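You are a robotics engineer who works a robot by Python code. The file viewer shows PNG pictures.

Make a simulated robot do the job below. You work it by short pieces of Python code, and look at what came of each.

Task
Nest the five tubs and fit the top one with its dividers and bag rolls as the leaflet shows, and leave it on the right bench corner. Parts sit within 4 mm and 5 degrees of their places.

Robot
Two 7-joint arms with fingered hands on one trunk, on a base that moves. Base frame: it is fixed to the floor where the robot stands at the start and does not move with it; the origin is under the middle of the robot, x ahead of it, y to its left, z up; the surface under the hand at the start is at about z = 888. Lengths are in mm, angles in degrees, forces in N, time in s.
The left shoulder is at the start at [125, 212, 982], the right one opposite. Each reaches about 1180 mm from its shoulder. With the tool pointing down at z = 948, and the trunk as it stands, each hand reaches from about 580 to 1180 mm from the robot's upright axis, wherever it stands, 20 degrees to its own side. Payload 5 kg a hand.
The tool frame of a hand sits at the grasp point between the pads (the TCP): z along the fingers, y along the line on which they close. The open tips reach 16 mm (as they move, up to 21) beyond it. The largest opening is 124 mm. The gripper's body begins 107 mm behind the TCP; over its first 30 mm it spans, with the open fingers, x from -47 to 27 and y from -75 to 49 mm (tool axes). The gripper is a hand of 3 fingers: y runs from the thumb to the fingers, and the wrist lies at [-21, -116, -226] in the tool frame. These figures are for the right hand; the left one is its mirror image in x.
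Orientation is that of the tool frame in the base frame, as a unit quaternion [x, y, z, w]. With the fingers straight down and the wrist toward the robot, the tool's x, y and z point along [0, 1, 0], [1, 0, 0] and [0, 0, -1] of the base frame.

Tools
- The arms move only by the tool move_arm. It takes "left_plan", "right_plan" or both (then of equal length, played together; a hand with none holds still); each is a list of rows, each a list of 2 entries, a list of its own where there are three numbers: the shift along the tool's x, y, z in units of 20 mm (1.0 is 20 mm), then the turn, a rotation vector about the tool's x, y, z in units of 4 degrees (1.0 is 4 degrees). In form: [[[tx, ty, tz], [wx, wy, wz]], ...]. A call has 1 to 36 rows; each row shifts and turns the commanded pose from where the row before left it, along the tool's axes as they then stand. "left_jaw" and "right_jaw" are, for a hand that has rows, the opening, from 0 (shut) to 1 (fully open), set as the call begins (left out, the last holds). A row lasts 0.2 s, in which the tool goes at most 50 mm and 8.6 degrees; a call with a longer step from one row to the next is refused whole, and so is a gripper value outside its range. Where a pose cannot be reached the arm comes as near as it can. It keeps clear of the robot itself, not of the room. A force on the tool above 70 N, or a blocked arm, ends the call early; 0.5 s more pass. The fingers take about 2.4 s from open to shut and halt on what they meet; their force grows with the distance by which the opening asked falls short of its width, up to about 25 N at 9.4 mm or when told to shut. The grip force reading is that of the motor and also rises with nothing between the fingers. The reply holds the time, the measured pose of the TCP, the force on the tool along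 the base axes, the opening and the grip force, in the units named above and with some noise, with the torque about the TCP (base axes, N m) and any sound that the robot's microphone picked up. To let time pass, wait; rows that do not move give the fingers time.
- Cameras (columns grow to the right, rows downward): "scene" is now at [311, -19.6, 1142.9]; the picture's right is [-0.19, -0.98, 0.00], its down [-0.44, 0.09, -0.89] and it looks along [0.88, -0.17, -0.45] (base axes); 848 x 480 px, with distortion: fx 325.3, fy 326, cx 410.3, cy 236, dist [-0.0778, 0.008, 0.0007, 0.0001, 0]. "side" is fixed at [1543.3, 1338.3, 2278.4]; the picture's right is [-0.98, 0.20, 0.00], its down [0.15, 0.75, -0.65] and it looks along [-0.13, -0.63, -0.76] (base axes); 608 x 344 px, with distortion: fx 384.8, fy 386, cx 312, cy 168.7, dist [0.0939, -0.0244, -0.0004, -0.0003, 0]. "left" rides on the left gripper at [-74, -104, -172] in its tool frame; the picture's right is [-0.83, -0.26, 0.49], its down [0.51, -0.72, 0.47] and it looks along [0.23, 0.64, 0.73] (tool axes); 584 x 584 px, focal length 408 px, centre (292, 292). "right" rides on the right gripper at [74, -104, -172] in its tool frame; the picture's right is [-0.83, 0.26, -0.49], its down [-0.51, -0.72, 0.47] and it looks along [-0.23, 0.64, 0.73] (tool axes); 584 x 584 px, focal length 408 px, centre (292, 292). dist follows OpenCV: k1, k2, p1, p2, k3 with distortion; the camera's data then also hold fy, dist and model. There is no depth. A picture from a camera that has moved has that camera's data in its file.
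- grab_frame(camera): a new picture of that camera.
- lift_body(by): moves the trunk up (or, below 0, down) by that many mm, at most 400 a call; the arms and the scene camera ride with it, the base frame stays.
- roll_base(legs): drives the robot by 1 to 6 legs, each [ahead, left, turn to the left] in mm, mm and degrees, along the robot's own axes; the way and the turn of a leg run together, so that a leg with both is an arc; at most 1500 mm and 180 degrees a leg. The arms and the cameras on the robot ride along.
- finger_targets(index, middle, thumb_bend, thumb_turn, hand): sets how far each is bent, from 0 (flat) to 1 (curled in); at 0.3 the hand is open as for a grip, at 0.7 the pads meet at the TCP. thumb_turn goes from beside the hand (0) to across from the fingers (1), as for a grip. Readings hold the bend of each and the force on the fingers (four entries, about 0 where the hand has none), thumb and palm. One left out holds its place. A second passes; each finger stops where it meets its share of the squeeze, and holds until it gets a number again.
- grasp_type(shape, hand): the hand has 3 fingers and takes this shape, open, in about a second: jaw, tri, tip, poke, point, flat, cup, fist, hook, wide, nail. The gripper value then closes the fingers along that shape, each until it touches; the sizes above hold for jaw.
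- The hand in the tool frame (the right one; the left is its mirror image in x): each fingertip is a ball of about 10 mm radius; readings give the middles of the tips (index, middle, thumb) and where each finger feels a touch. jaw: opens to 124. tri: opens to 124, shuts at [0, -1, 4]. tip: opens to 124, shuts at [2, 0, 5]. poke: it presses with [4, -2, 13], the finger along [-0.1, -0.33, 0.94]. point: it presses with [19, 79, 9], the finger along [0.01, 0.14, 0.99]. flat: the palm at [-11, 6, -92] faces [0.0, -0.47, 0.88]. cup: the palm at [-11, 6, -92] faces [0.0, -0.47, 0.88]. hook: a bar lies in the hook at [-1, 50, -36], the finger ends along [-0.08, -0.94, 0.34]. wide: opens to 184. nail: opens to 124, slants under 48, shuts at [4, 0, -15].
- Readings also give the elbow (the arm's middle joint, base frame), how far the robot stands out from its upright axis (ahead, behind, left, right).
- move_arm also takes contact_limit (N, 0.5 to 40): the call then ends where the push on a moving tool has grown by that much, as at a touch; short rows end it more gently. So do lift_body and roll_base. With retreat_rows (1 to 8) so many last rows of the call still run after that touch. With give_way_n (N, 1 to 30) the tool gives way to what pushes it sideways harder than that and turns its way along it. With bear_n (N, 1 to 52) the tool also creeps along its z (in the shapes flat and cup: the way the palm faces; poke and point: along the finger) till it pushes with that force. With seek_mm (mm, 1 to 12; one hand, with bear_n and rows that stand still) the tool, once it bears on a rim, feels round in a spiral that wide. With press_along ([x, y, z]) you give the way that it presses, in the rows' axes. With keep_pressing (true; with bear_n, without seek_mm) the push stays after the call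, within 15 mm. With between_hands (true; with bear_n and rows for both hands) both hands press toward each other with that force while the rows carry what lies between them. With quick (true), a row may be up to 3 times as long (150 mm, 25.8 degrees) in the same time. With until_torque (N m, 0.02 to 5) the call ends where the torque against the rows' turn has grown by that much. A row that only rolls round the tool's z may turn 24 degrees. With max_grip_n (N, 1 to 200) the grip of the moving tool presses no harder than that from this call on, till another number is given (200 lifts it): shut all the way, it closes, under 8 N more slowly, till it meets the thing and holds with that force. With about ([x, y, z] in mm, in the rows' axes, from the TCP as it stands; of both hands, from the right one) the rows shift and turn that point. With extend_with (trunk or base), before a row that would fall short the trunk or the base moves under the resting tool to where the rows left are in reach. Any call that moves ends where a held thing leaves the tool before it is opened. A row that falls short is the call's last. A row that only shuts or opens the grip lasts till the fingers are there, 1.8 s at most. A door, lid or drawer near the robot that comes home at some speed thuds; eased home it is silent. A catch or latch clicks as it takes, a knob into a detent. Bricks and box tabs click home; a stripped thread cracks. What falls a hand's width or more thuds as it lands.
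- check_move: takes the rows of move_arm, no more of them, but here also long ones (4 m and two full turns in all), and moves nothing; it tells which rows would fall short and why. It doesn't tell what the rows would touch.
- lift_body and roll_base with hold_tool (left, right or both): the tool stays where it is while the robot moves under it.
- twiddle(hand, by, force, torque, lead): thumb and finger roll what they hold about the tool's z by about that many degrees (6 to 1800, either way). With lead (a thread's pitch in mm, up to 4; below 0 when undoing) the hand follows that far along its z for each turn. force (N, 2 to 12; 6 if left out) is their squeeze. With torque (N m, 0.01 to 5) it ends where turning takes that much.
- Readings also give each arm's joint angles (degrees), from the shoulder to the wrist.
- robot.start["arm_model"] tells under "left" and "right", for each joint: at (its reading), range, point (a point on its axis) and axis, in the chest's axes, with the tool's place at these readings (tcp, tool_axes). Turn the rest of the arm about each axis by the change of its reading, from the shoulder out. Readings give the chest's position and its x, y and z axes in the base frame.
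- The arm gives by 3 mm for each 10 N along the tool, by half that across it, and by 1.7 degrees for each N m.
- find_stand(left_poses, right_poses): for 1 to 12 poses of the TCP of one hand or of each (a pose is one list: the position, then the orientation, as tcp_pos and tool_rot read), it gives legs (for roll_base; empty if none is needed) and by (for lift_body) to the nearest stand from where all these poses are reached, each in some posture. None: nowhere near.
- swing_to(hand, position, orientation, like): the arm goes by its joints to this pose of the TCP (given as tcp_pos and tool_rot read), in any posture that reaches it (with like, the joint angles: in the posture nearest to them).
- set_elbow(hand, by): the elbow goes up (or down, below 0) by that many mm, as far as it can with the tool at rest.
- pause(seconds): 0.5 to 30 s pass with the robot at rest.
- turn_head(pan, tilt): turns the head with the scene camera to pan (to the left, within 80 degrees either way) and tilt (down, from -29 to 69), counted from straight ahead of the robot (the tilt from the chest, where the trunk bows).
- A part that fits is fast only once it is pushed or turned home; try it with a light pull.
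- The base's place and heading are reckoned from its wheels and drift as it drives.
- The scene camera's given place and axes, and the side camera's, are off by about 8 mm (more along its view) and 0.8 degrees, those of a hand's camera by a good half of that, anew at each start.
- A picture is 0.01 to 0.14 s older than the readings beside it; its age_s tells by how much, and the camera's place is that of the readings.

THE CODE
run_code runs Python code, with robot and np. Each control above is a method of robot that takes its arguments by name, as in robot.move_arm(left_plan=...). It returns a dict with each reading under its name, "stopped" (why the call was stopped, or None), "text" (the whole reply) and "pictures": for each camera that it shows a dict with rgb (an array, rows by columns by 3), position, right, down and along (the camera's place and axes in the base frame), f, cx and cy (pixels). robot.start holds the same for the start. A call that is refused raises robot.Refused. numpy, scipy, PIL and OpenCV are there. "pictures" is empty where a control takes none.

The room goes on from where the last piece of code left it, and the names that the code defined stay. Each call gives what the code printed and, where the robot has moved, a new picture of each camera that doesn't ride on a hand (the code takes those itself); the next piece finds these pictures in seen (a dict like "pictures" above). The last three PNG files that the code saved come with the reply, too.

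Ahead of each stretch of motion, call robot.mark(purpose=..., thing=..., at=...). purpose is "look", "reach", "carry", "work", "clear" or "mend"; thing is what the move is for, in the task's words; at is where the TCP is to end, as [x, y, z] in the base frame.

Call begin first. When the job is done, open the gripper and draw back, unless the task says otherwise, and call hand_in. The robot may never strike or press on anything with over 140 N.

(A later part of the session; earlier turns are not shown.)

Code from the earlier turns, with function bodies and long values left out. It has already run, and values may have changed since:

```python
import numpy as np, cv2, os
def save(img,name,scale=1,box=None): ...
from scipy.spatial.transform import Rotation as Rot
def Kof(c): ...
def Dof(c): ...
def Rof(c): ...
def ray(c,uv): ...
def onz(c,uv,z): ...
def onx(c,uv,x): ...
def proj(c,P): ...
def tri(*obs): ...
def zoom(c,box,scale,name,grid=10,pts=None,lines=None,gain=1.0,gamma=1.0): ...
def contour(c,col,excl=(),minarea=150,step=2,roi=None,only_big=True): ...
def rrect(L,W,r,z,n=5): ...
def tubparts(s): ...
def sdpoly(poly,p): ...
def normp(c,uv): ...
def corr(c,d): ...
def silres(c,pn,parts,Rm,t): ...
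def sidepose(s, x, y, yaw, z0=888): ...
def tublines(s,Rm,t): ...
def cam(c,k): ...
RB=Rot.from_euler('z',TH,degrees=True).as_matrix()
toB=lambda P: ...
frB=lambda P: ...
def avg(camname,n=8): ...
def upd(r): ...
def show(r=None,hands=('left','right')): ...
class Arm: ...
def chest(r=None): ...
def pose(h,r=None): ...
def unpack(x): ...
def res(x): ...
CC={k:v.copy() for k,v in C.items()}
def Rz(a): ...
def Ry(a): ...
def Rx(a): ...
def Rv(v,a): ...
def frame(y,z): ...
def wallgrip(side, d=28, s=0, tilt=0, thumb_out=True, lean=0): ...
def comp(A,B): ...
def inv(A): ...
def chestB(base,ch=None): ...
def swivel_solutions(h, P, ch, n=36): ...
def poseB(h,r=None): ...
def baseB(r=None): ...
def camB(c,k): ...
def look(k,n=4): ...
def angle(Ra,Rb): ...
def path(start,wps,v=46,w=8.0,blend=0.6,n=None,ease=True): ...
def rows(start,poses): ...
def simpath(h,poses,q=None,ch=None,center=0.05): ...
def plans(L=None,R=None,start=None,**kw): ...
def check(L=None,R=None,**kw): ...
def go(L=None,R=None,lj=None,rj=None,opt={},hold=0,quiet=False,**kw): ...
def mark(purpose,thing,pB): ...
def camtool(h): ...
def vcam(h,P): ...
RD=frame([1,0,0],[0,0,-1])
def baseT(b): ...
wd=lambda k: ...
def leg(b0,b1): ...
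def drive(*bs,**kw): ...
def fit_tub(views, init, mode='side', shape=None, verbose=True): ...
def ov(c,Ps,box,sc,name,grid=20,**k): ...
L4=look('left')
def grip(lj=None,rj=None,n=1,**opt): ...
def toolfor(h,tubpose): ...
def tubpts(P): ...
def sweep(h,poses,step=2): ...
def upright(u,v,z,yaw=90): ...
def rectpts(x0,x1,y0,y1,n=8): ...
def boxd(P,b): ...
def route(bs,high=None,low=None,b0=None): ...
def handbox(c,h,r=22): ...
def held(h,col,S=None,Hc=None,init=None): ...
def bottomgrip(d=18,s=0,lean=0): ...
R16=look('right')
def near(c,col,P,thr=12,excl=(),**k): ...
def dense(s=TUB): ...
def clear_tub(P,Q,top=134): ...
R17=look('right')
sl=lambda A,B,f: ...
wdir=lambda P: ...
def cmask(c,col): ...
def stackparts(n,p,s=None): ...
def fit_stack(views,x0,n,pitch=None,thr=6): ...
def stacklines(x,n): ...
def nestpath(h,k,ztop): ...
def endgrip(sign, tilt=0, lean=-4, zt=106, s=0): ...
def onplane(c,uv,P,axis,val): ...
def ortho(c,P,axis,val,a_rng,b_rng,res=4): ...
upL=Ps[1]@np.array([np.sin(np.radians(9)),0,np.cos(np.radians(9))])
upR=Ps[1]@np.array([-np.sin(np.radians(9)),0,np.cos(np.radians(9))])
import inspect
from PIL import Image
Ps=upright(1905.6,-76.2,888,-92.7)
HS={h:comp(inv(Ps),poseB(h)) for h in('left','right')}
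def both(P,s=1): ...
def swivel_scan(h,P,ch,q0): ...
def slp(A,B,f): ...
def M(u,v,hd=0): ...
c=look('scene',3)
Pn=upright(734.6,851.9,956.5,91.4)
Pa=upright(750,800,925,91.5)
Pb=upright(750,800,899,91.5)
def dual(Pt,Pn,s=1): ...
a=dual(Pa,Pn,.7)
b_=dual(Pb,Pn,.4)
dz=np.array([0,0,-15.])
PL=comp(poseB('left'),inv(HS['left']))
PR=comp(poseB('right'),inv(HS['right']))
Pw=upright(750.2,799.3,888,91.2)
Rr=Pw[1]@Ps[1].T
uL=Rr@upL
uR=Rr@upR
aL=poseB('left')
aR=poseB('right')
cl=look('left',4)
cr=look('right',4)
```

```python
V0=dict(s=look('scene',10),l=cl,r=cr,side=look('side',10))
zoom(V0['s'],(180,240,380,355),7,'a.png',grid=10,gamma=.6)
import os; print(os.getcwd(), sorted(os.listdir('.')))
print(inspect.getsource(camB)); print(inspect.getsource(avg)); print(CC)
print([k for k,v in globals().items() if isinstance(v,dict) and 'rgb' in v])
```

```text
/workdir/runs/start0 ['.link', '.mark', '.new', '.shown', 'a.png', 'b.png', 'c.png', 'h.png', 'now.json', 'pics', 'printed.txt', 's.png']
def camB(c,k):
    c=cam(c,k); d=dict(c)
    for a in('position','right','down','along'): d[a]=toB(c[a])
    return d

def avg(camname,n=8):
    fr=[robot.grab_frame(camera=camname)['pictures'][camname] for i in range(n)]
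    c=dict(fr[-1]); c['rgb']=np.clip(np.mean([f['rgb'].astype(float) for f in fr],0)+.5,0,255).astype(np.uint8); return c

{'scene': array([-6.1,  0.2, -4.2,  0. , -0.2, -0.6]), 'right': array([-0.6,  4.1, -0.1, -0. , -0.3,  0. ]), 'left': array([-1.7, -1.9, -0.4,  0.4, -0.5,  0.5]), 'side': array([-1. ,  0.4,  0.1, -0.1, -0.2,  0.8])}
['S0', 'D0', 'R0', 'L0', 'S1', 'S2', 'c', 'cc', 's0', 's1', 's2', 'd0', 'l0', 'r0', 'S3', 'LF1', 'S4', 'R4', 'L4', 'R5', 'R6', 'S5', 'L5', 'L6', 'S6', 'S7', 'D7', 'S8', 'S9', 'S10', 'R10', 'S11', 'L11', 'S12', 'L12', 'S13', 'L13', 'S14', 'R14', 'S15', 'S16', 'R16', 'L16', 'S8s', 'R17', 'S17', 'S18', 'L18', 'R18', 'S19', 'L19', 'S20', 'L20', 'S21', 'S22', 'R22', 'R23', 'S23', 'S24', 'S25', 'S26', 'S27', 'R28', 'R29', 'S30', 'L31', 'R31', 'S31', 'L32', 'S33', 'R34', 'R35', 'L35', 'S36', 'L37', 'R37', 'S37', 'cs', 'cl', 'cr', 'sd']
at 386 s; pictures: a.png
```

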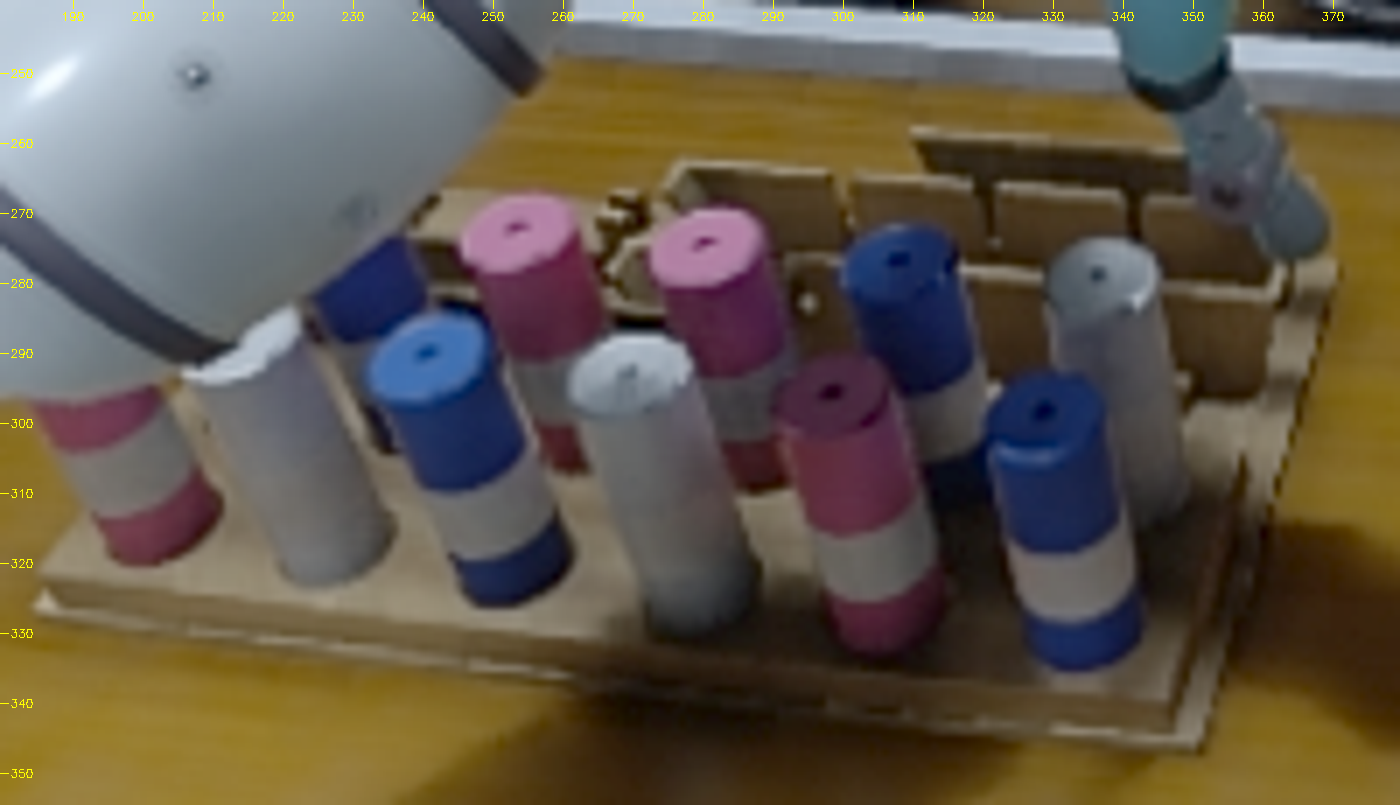

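```python
names=['LF1','R28','R29','R34','R35','R22','R23','R31','R37','R14','R16','R17']
ims=[cv2.resize(np.asarray(globals()[n]['rgb']).astype(np.uint8),(340,340)) for n in names]
for im,n in zip(ims,names): cv2.putText(im,n,(5,20),0,.6,(255,255,0),2)
Image.fromarray(np.vstack([np.hstack(ims[i*4:i*4+4]) for i in range(3)])).save('a.png')
```

```text
at 386 s; pictures: a.png
```

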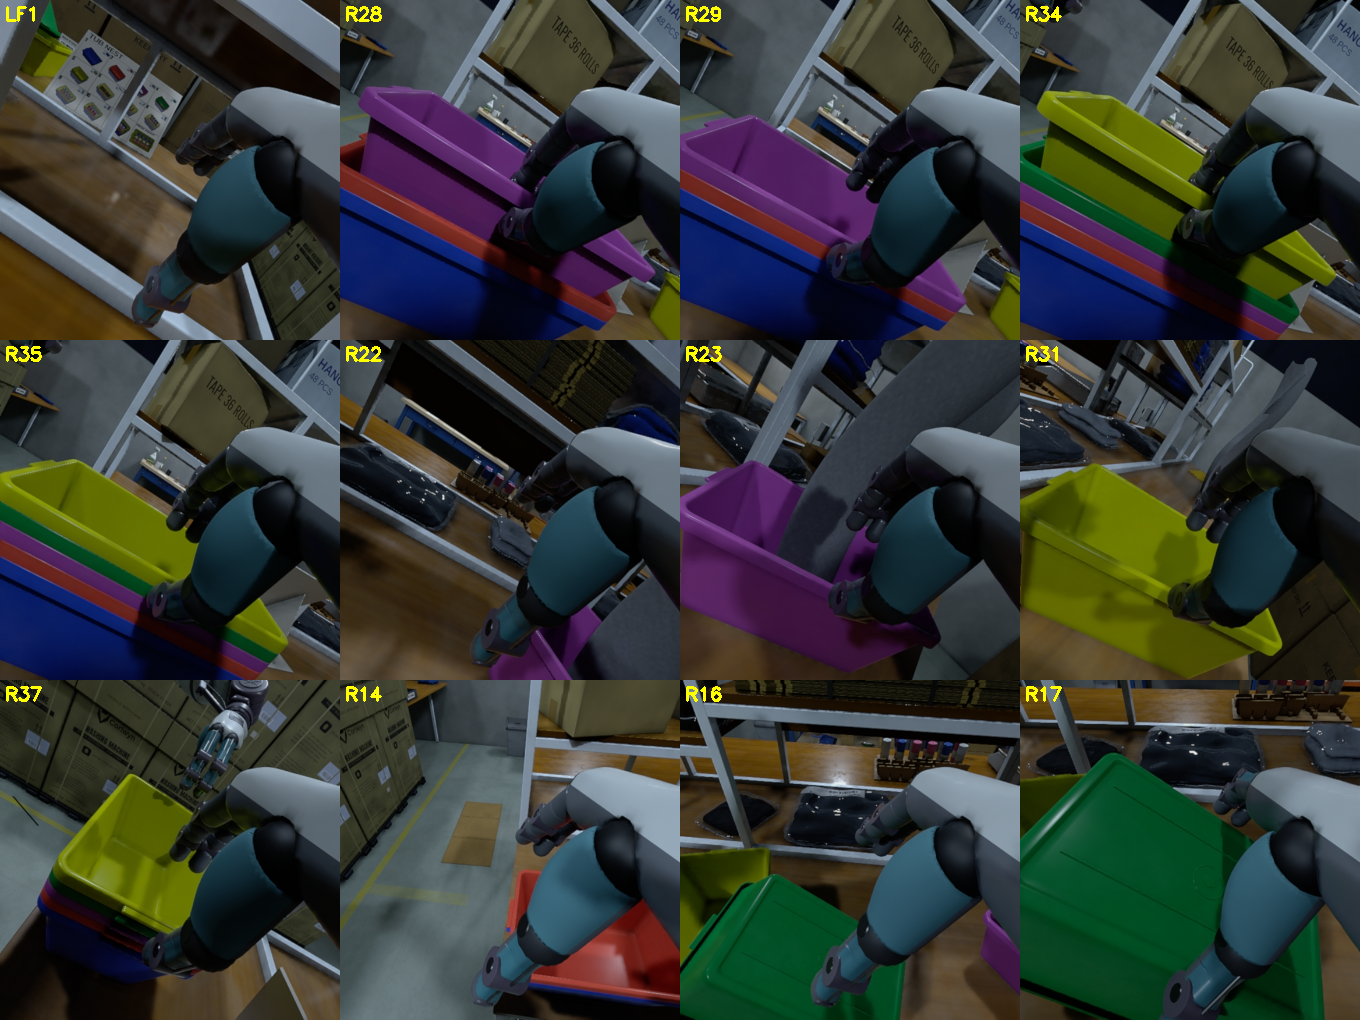

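```python
names=['R4','R5','R6','L4','L5','L6','R10','L11']
ims=[cv2.resize(np.asarray(globals()[n]['rgb']).astype(np.uint8),(340,340)) for n in names]
for im,n in zip(ims,names): cv2.putText(im,n,(5,20),0,.6,(255,255,0),2)
Image.fromarray(np.vstack([np.hstack(ims[i*4:i*4+4]) for i in range(2)])).save('a.png')
zoom(R17,(345,0,584,95),6,'b.png',grid=20,gamma=.55)
zoom(R16,(320,95,520,190),7,'c.png',grid=20,gamma=.55)
```

```text
at 386 s; pictures: a.png, b.png, c.png
```

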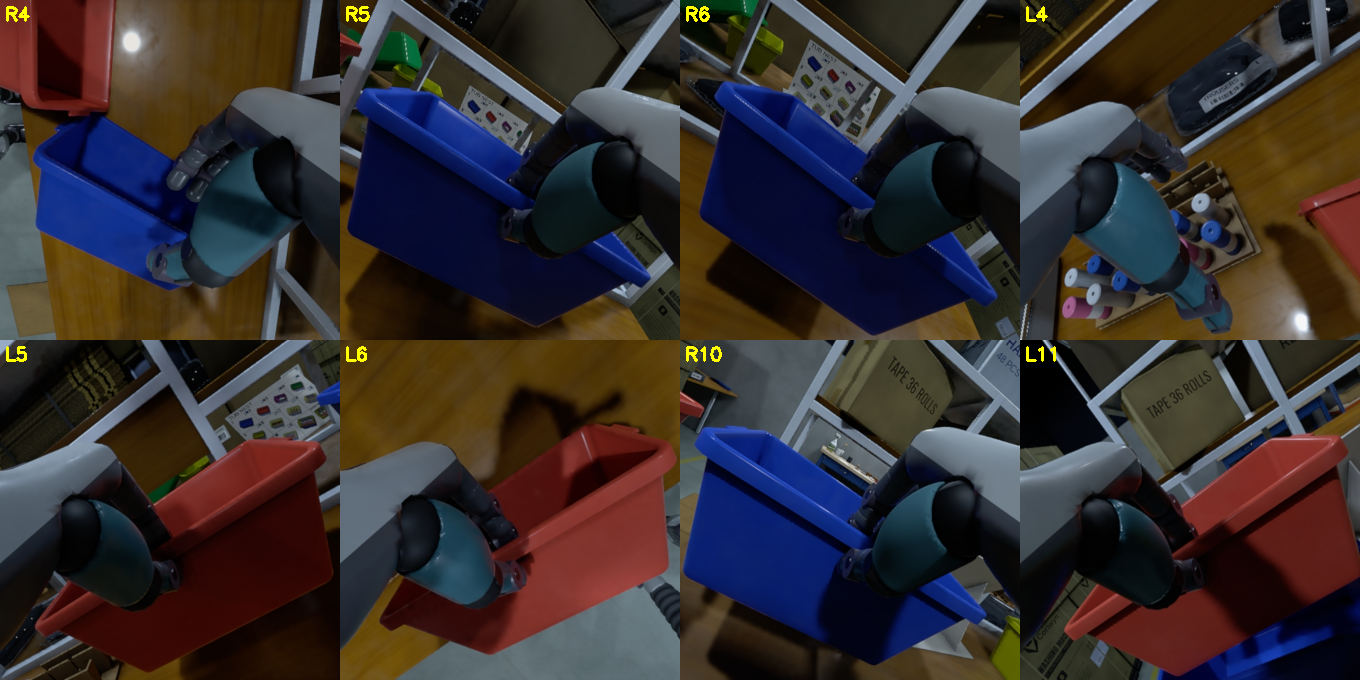

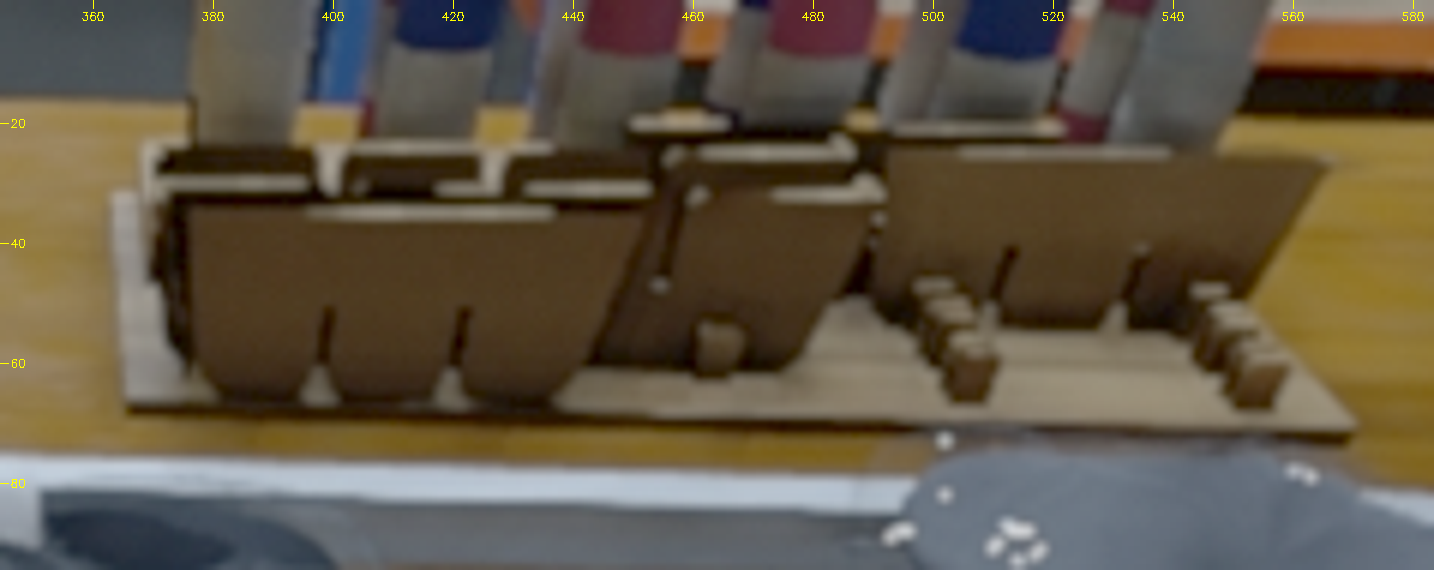

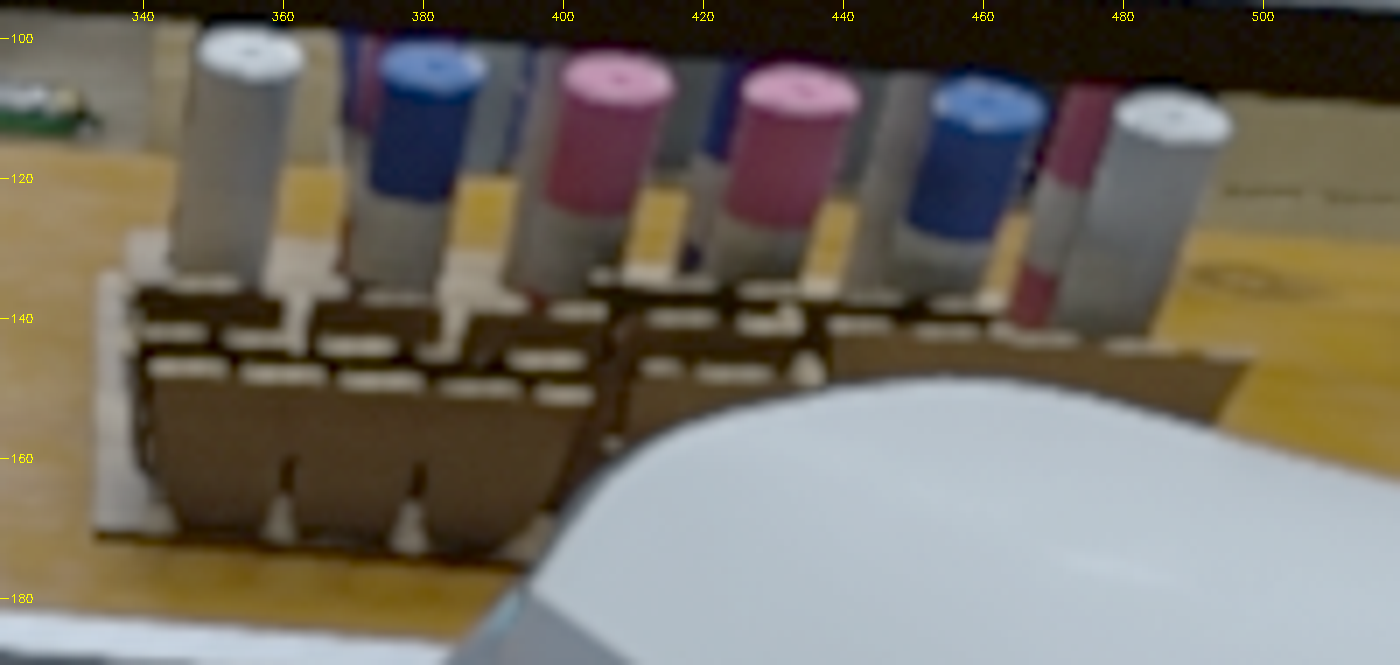

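```python
s=V0['s']
RT={'f0':(328.7,298.2),'f1':(298.3,295.5),'f2':(269.5,293),'f3':(240.5,290),'b0':(336.3,278.7),'b1':(308,276.6),'b2':(280.2,274.2),'b3':(253.5,272)}
for k,uv in RT.items(): print(k,onz(s,uv,1020).round())
for k,uv in dict(far_cross_L=(310,258),long2_L=(277,263),long2_R=(363,268),long1_L=(270,274),long1_R=(361,280.5),boardFR=(351,346),boardFL=(185,326),boardBR=(370.5,277)).items(): print(k,onz(s,uv,892 if 'board' in k else 960).round())
zoom(L4,(60,260,440,584),3.6,'a.png',grid=20,gamma=.6)
# hand outline in its own y-z plane from the scene camera
ims=[]
for cc_,h in((s,'left'),(s,'right'),(c,'left')):
    st=cc_['state']; P=(toB(st[h+'_tcp_pos']),RB.T@Rot.from_quat(st[h+'_tool_rot']).as_matrix())
    im,A_,B_=ortho(cc_,P,0,0,(-130,110),(-200,30),2); im=np.clip(255*(im/255.)**.6,0,255).astype(np.uint8).copy()
    for y in range(-120,101,20):
        cv2.line(im,(int((y+130)*2),0),(int((y+130)*2),460),(255,255,0) if y==0 else (120,120,0),1); cv2.putText(im,str(y),(int((y+130)*2)-10,12),0,.35,(255,0,0),1)
    for z in range(-180,21,20):
        cv2.line(im,(0,int((z+200)*2)),(480,int((z+200)*2)),(255,255,0) if z==0 else (120,120,0),1); cv2.putText(im,str(z),(0,int((z+200)*2)),0,.35,(255,0,0),1)
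    ims.append(im)
Image.fromarray(np.hstack(ims)).save('b.png')
```

```text
f0 [ 736. 1090. 1020.]
f1 [ 734. 1161. 1020.]
f2 [ 732. 1230. 1020.]
f3 [ 731. 1302. 1020.]
b0 [ 799. 1093. 1020.]
b1 [ 796. 1162. 1020.]
b2 [ 795. 1233. 1020.]
b3 [ 793. 1302. 1020.]
far_cross_L [ 931. 1220.  960.]
long2_L [ 897. 1305.  960.]
long2_R [ 910. 1060.  960.]
long1_L [ 852. 1304.  960.]
long1_R [ 861. 1053.  960.]
boardFR [ 708. 1046.  892.]
boardFL [ 701. 1488.  892.]
boardBR [ 948. 1052.  892.]
at 386 s; pictures: a.png, b.png
```

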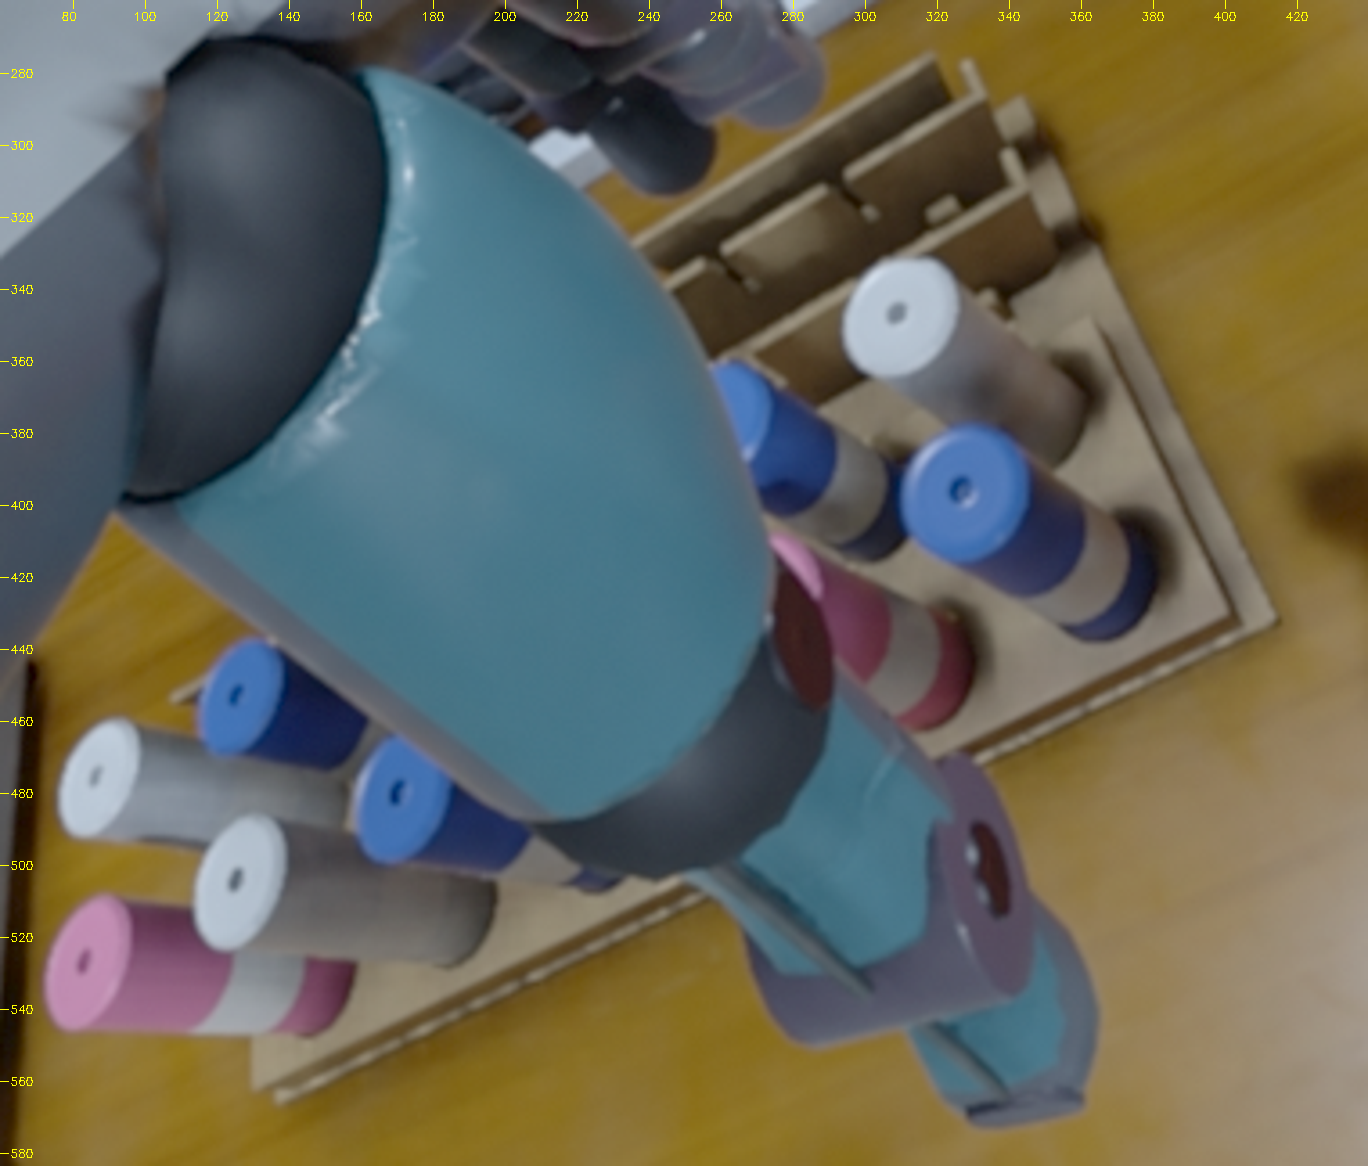

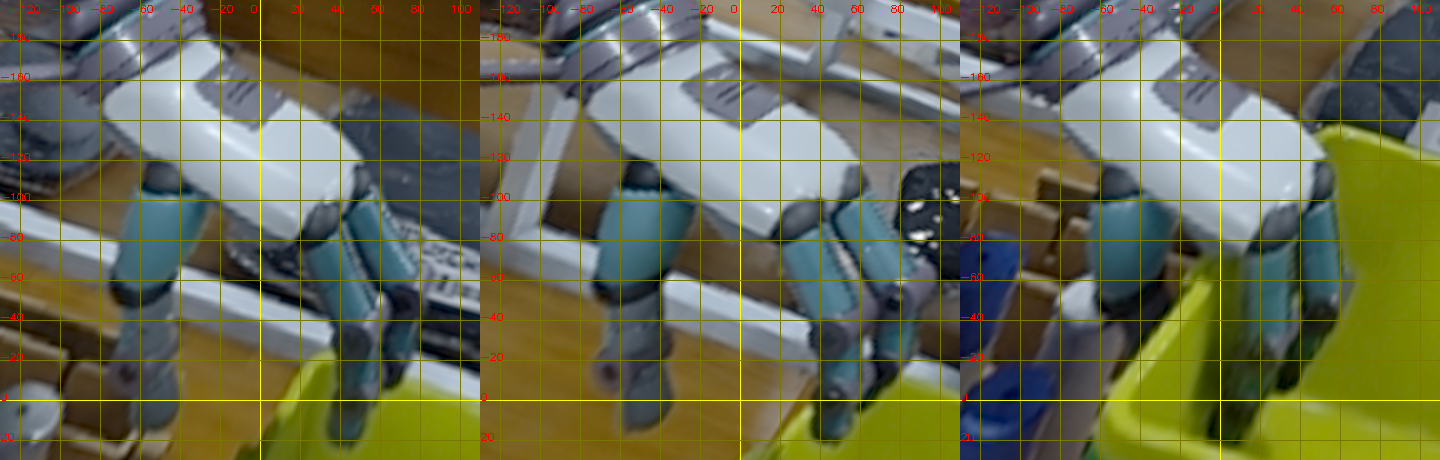

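```python
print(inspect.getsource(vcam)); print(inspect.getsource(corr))
from matplotlib.path import Path as MPath
```

```text
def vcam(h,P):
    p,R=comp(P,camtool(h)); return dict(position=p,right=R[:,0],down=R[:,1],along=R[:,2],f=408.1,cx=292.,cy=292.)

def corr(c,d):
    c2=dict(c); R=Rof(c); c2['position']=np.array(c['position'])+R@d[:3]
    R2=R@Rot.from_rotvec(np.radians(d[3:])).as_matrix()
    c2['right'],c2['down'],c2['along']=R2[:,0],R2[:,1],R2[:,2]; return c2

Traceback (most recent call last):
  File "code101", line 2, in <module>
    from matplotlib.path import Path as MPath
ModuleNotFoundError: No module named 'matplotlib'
at 386 s; pictures: none, as the robot has not moved
```

```python
HM={}
poly=np.array([(584,160),(500,155),(435,147),(398,165),(380,195),(338,218),(288,295),(303,312),(323,332),(330,380),(318,438),(248,452),(243,502),(270,518),(335,512),(405,497),(475,405),(584,520)])
m=np.zeros((584,584),np.uint8); cv2.fillPoly(m,[poly.astype(np.int32)],1); HM['right']=m
poly=np.array([(0,228),(80,200),(150,174),(190,185),(215,215),(255,232),(300,300),(292,324),(265,340),(262,400),(275,438),(345,460),(345,505),(315,522),(260,520),(190,500),(100,408),(0,545)])
m=np.zeros((584,584),np.uint8); cv2.fillPoly(m,[poly.astype(np.int32)],1); HM['left']=m
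def vis(h,P,pts,marg=8):
    c=vcam(h,P); uv=proj(c,pts); d=(pts-c['position'])@c['along']
    ok=(d>0)&np.all(uv>marg,1)&np.all(uv<584-marg,1); i=np.clip(uv.round().astype(int),0,583)
    return ok&(HM[h][i[:,1],i[:,0]]==0)
def circ(p,r,n=20): a=np.linspace(0,2*np.pi,n); return np.c_[p[0]+r*np.cos(a),p[1]+r*np.sin(a),np.full(n,p[2])]
def scene_lines():
    L=list(stacklines([750.2,799.3,91.2,13.9],5))
    for i in range(6):
        for u in(735,797): L+=[circ((u-i,1091+70*i,1020),19),np.array([[u-i,1091+70*i,1020],[u-i,1091+70*i,905]])]
    for u,v0,v1 in((857,1053,1304),(904,1058,1305),(932,1065,1222),(835,1230,1390),(855,1325,1485)):
        L.append(np.array([[u,v0,960],[u,v1,960],[u,v1-12,893],[u,v0+12,893],[u,v0,960.]]))
    return L
def preview(h,P,L=None):
    c=vcam(h,P); im=np.full((584,584,3),40,np.uint8)
    for l in (L or scene_lines()):
        l=np.asarray(l,float)
        if ((l-c['position'])@c['along']).min()>30: cv2.polylines(im,[np.clip(proj(c,l),-3000,3000).round().astype(np.int32)],False,(0,255,255),1,cv2.LINE_AA)
    im[HM[h]>0]=im[HM[h]>0]//4+60
    return im
cp,cR=chest(); ch=(toB(cp),RB.T@cR); print(ch[0], V0['s']['position'])
tubp=np.array([[750+y,800+x,z] for x in(-125,-60,0,60,125) for y in(-75,0,75) for z in(1010,1080)],float)
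kitp=np.array([[u,v,z] for u in(797,857,932) for v in(1060,1200,1400) for z in(950,1020)],float)
rng=np.random.default_rng(0); best=[]
cur=poseB('right')
for i in range(15000):
    R=Rz(rng.uniform(-10,100))@Rv(rng.normal(0,18,3))@RD
    cpos=np.array([rng.uniform(560,900),rng.uniform(380,560),rng.uniform(1230,1430)])
    p=cpos-R@np.array([74,-104,-172.])
    tips=p+np.array([[0,60,15],[0,-60,15],[0,50,-100],[-21,-116,-226]])@R.T
    if tips[:,1].max()>560 or tips[:,0].max()>960 or tips[:,2].min()<1000: continue
    s1=vis('right',(p,R),tubp).mean(); 
    if s1<1: continue
    s2=vis('right',(p,R),kitp).mean()
    d=np.array([750,800,1020])-cpos; off=np.degrees(np.arccos(-d[2]/np.linalg.norm(d)))
    best.append((s2*2-np.linalg.norm(d)/200-off/30-angle(R,cur[1])/90,s2,off,np.linalg.norm(d),p,R,cpos))
best.sort(key=lambda b:-b[0]); ims=[]
for b_ in best[:40]:
    P=(b_[4],b_[5]); o=simpath('right',[slp(cur,P,f) for f in np.linspace(0,1,6)])[-1]
    if o[1]<1 and len(ims)<3:
        print(np.round(b_[:4],2),P[0].round(),b_[6].round(),round(angle(P[1],cur[1])),o[0].round(),o[3][3].round(),o[3][5].round()); ims.append(preview('right',P)); globals()['PK%d'%len(ims)]=P
Image.fromarray(np.hstack(ims)).save('a.png')
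Image.fromarray(np.hstack([preview('left',(np.array(p,float),Rz(1.3)@RD)) for p in((857,1197,1100),(800,1260,1130),(857,1197,1040))])).save('b.png')
```

```text
[ 125.8  834.  1375.2] [ 264.   852.4 1552. ]
Traceback (most recent call last):
  File "code102", line 31, in <module>
    R=Rz(rng.uniform(-10,100))@Rv(rng.normal(0,18,3))@RD
                               ~~^^^^^^^^^^^^^^^^^^^^
TypeError: Rv() missing 1 required positional argument: 'a'
at 386 s; pictures: none, as the robot has not moved
```

```python
RV=lambda w: Rot.from_rotvec(np.radians(np.asarray(w,float))).as_matrix()
best=[]
for i in range(25000):
    R=Rz(rng.uniform(-10,100))@RV(rng.normal(0,18,3))@RD
    cpos=np.array([rng.uniform(560,900),rng.uniform(380,560),rng.uniform(1230,1430)])
    p=cpos-R@np.array([74,-104,-172.])
    tips=p+np.array([[0,60,15],[0,-60,15],[0,50,-100],[-21,-116,-226]])@R.T
    if tips[:,1].max()>560 or tips[:,0].max()>960 or tips[:,2].min()<1000: continue
    s1=vis('right',(p,R),tubp).mean(); 
    if s1<1: continue
    s2=vis('right',(p,R),kitp).mean()
    d=np.array([750,800,1020])-cpos; off=np.degrees(np.arccos(-d[2]/np.linalg.norm(d)))
    best.append((s2*2-np.linalg.norm(d)/200-off/30-angle(R,cur[1])/90,s2,off,np.linalg.norm(d),p,R,cpos))
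best.sort(key=lambda b:-b[0]); ims=[]; print(len(best))
for b_ in best[:40]:
    P=(b_[4],b_[5]); o=simpath('right',[slp(cur,P,f) for f in np.linspace(0,1,6)])[-1]
    if o[1]<1 and len(ims)<3:
        print(np.round(b_[:4],2),P[0].round(),b_[6].round(),round(angle(P[1],cur[1])),o[0].round(),o[3][3].round(),o[3][5].round()); ims.append(preview('right',P)); globals()['PK%d'%len(ims)]=P
if ims: Image.fromarray(np.hstack(ims)).save('a.png')
Image.fromarray(np.hstack([preview('left',(np.array(p,float),Rz(1.3)@RD)) for p in((857,1197,1100),(800,1260,1130),(857,1197,1040))])).save('b.png')
```

```text
179
[ -2.5   1.   46.3 540.7] [ 850.  500. 1226.] [ 751.  409. 1393.] 27 [ 78.  53. -45.  86.  99. -94. -63.] [ 458.  264. 1283.] [ 837.  407. 1463.]
[ -2.6   1.   45.  566.9] [ 852.  498. 1247.] [ 774.  400. 1421.] 21 [ 81.  50. -47.  78. 104. -99. -60.] [ 478.  280. 1298.] [ 869.  389. 1477.]
[ -2.6   1.   57.3 500.1] [ 848.  495. 1120.] [ 788.  381. 1290.] 17 [ 70.  50. -45.  74. 105. -95. -67.] [ 463.  284. 1237.] [ 887.  369. 1337.]
at 386 s; pictures: a.png, b.png
```

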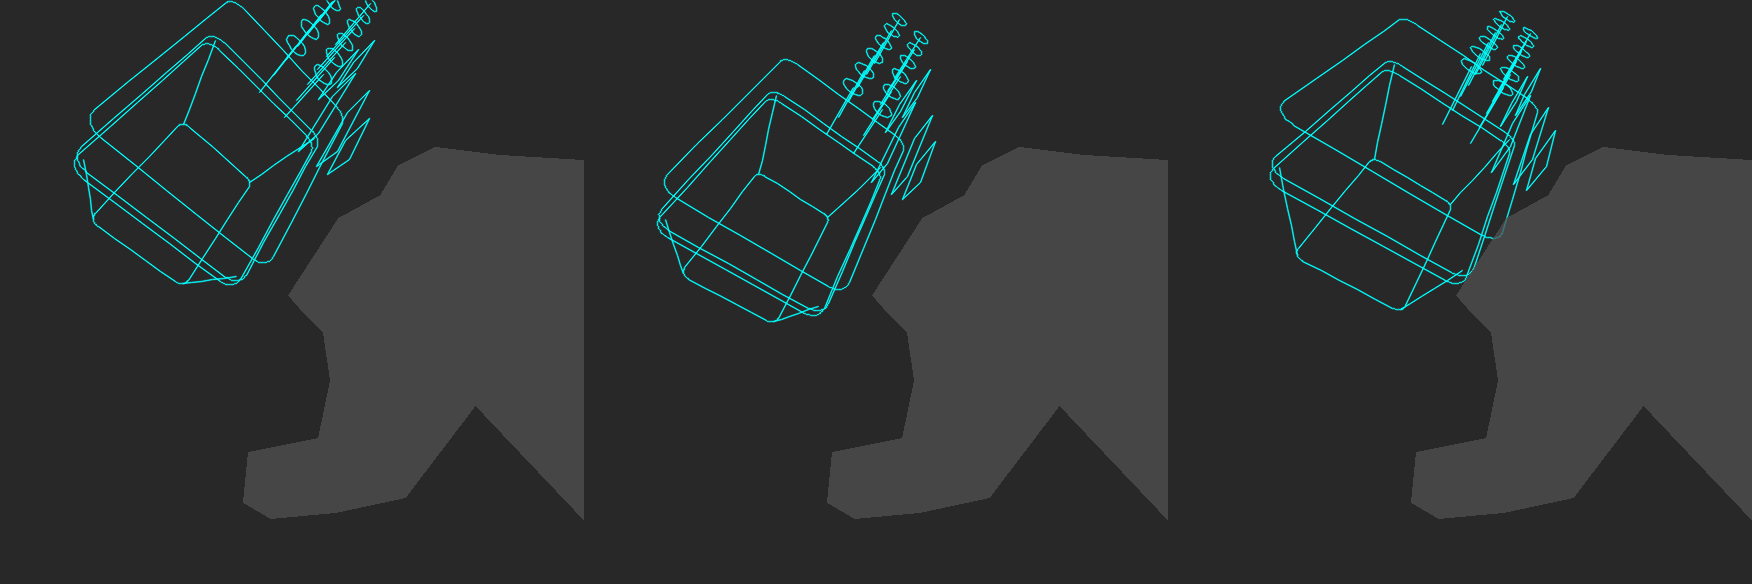

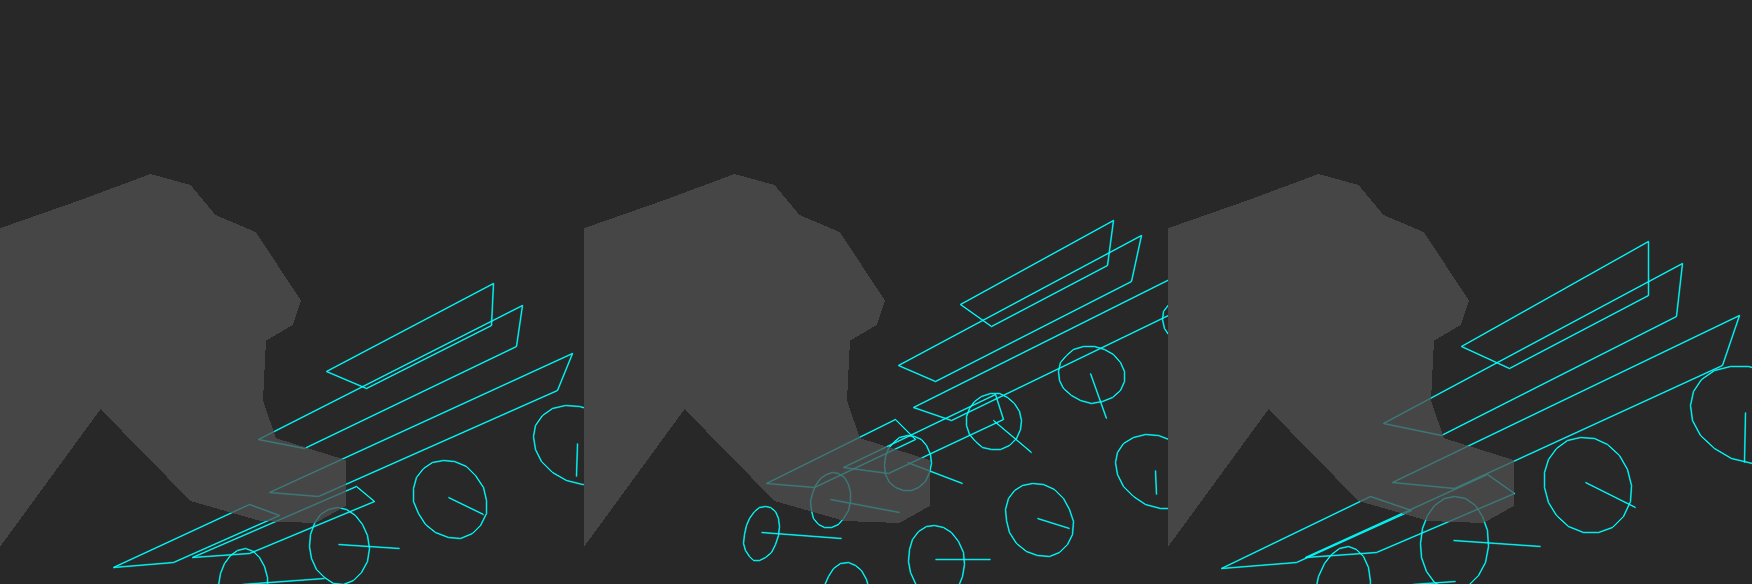

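```python
PK=(PK1[0]+np.array([0,45,-12.]),Rz(0)@PK1[1])
RK=Rz(1.3)@RD
H1=(np.array([838,1203,1100.]),RK)
aL=poseB('left')
Lw=[(np.array([785,1070,1135.]),sl(aL[1],RK,.5)),H1]
o=simpath('left',path(aL,Lw)); print(o[-1][0].round(),o[-1][1],o[-1][3][3].round())
check(L=Lw,R=[PK])
mark('reach','long divider',H1[0])
r=go(L=Lw,R=[PK],lj=.13)
V1=dict(l=look('left',8),r=look('right',8),s=look('scene',6))
zoom(V1['l'],(200,200,584,584),3.2,'a.png',grid=20,gamma=.6)
zoom(V1['r'],(0,0,440,360),2.8,'b.png',grid=20,gamma=.7)
```

```text
[ 62.  60. -49. 106.  53. -74.  39.] 0.00041261982517401606 [ 355. 1452. 1234.]
13 rows: every row is in reach
left fingertips at the last pose, as now bent (base frame): [[1312.0, 700.0, 1095.0], [1321.0, 721.0, 1096.0], [1226.0, 747.0, 1097.0]]
right fingertips at the last pose, as now bent (base frame): [[1013.0, 176.0, 1203.0], [1036.0, 167.0, 1208.0], [983.0, 84.0, 1215.0]]
stopped: None | clock 388.7 | base [470.3, 695.5, -23.8] | out [784.0, 260.0, 701.0, 648.0] | trunk [-555.0, 9.0]
left tcpB [ 838.6 1201.6 1099.8] F [0.3, 0.6, 0.6] M [0.01, 0.0, 0.01] w 16.1 gf 0.0 ff [0.1, 0.1, 0.0, 0.0, 0.1, 0.1] q [61.0, 58.6, -46.0, 106.2, 51.9, -75.3, 38.0]
right tcpB [ 850.2  547.4 1215.1] F [-0.3, 0.0, -0.4] M [0.01, 0.0, 0.0] w 76.1 gf 0.1 ff [0.1, 0.0, 0.0, 0.1, 0.0, 0.0] q [73.7, 48.4, -40.3, 88.3, 93.9, -94.6, -59.2]
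left joints allow a turn about the tool's z of: [200.0, -130.0]
right joints allow a turn about the tool's z of: [210.0, -120.0]
left 13 rows, err [ 0.6 -1.4 -0.2] 0.3
right 13 rows, err [0.2 2.8 0.8] 0.4
at 389 s; pictures: scene, side, a.png, b.png
```

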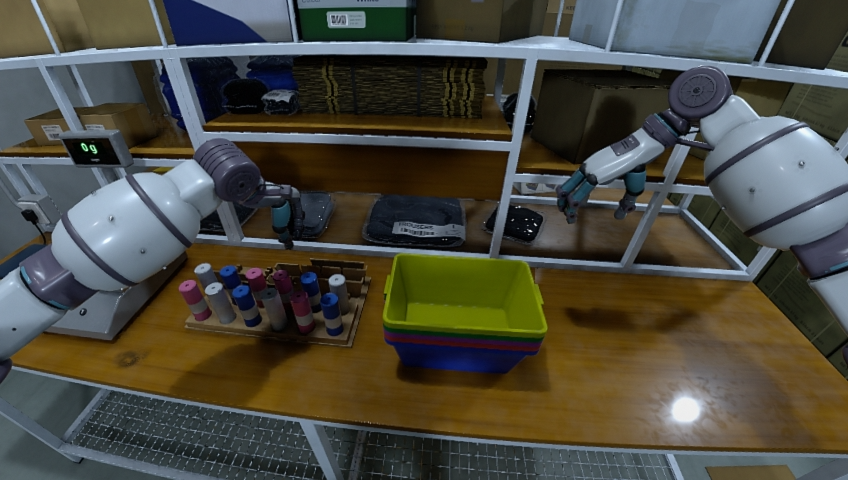

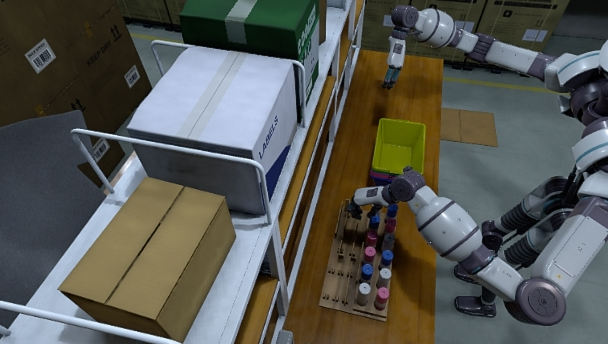

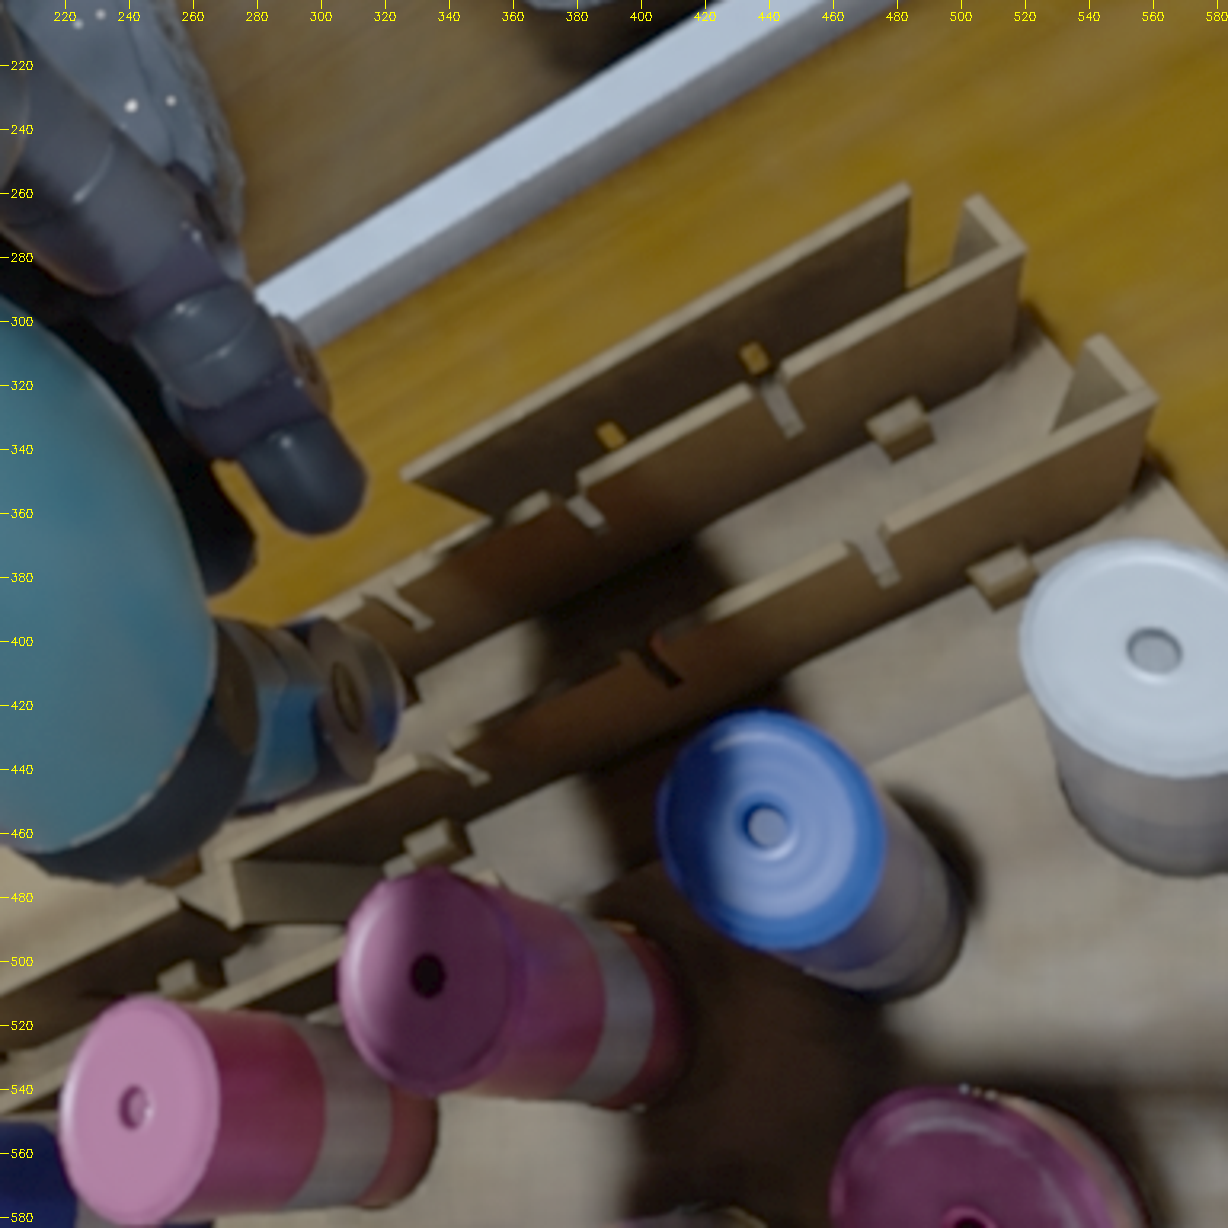

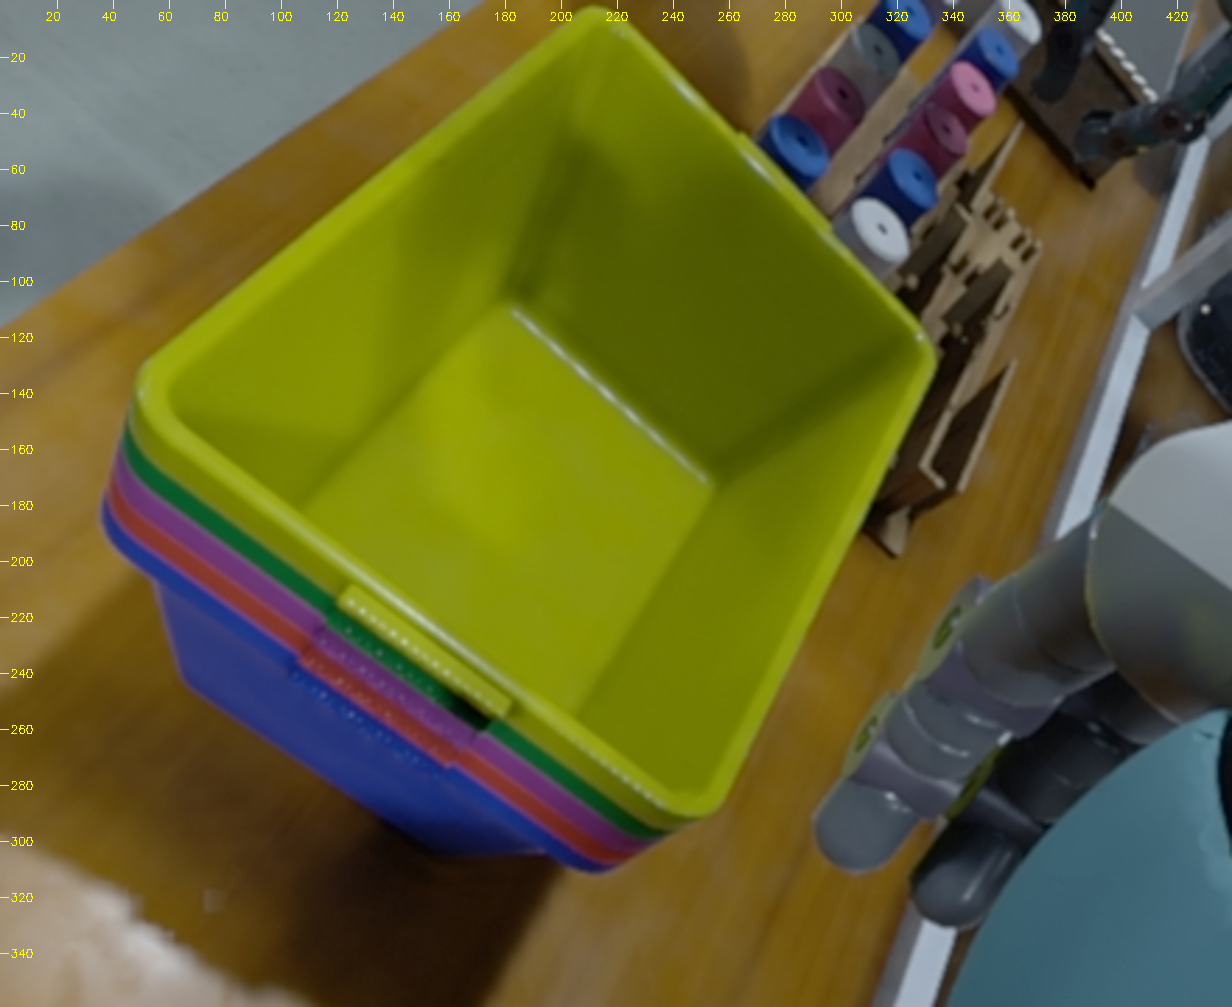

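```python
V1['s']=look('scene',12)
zoom(V1['s'],(172,250,382,355),7,'a.png',grid=10,gamma=.6)
zoom(V1['r'],(255,0,435,210),6.5,'b.png',grid=10,gamma=.6)
zoom(V1['l'],(0,400,340,584),4.2,'c.png',grid=20,gamma=.5)
```

```text
at 389 s; pictures: a.png, b.png, c.png
```

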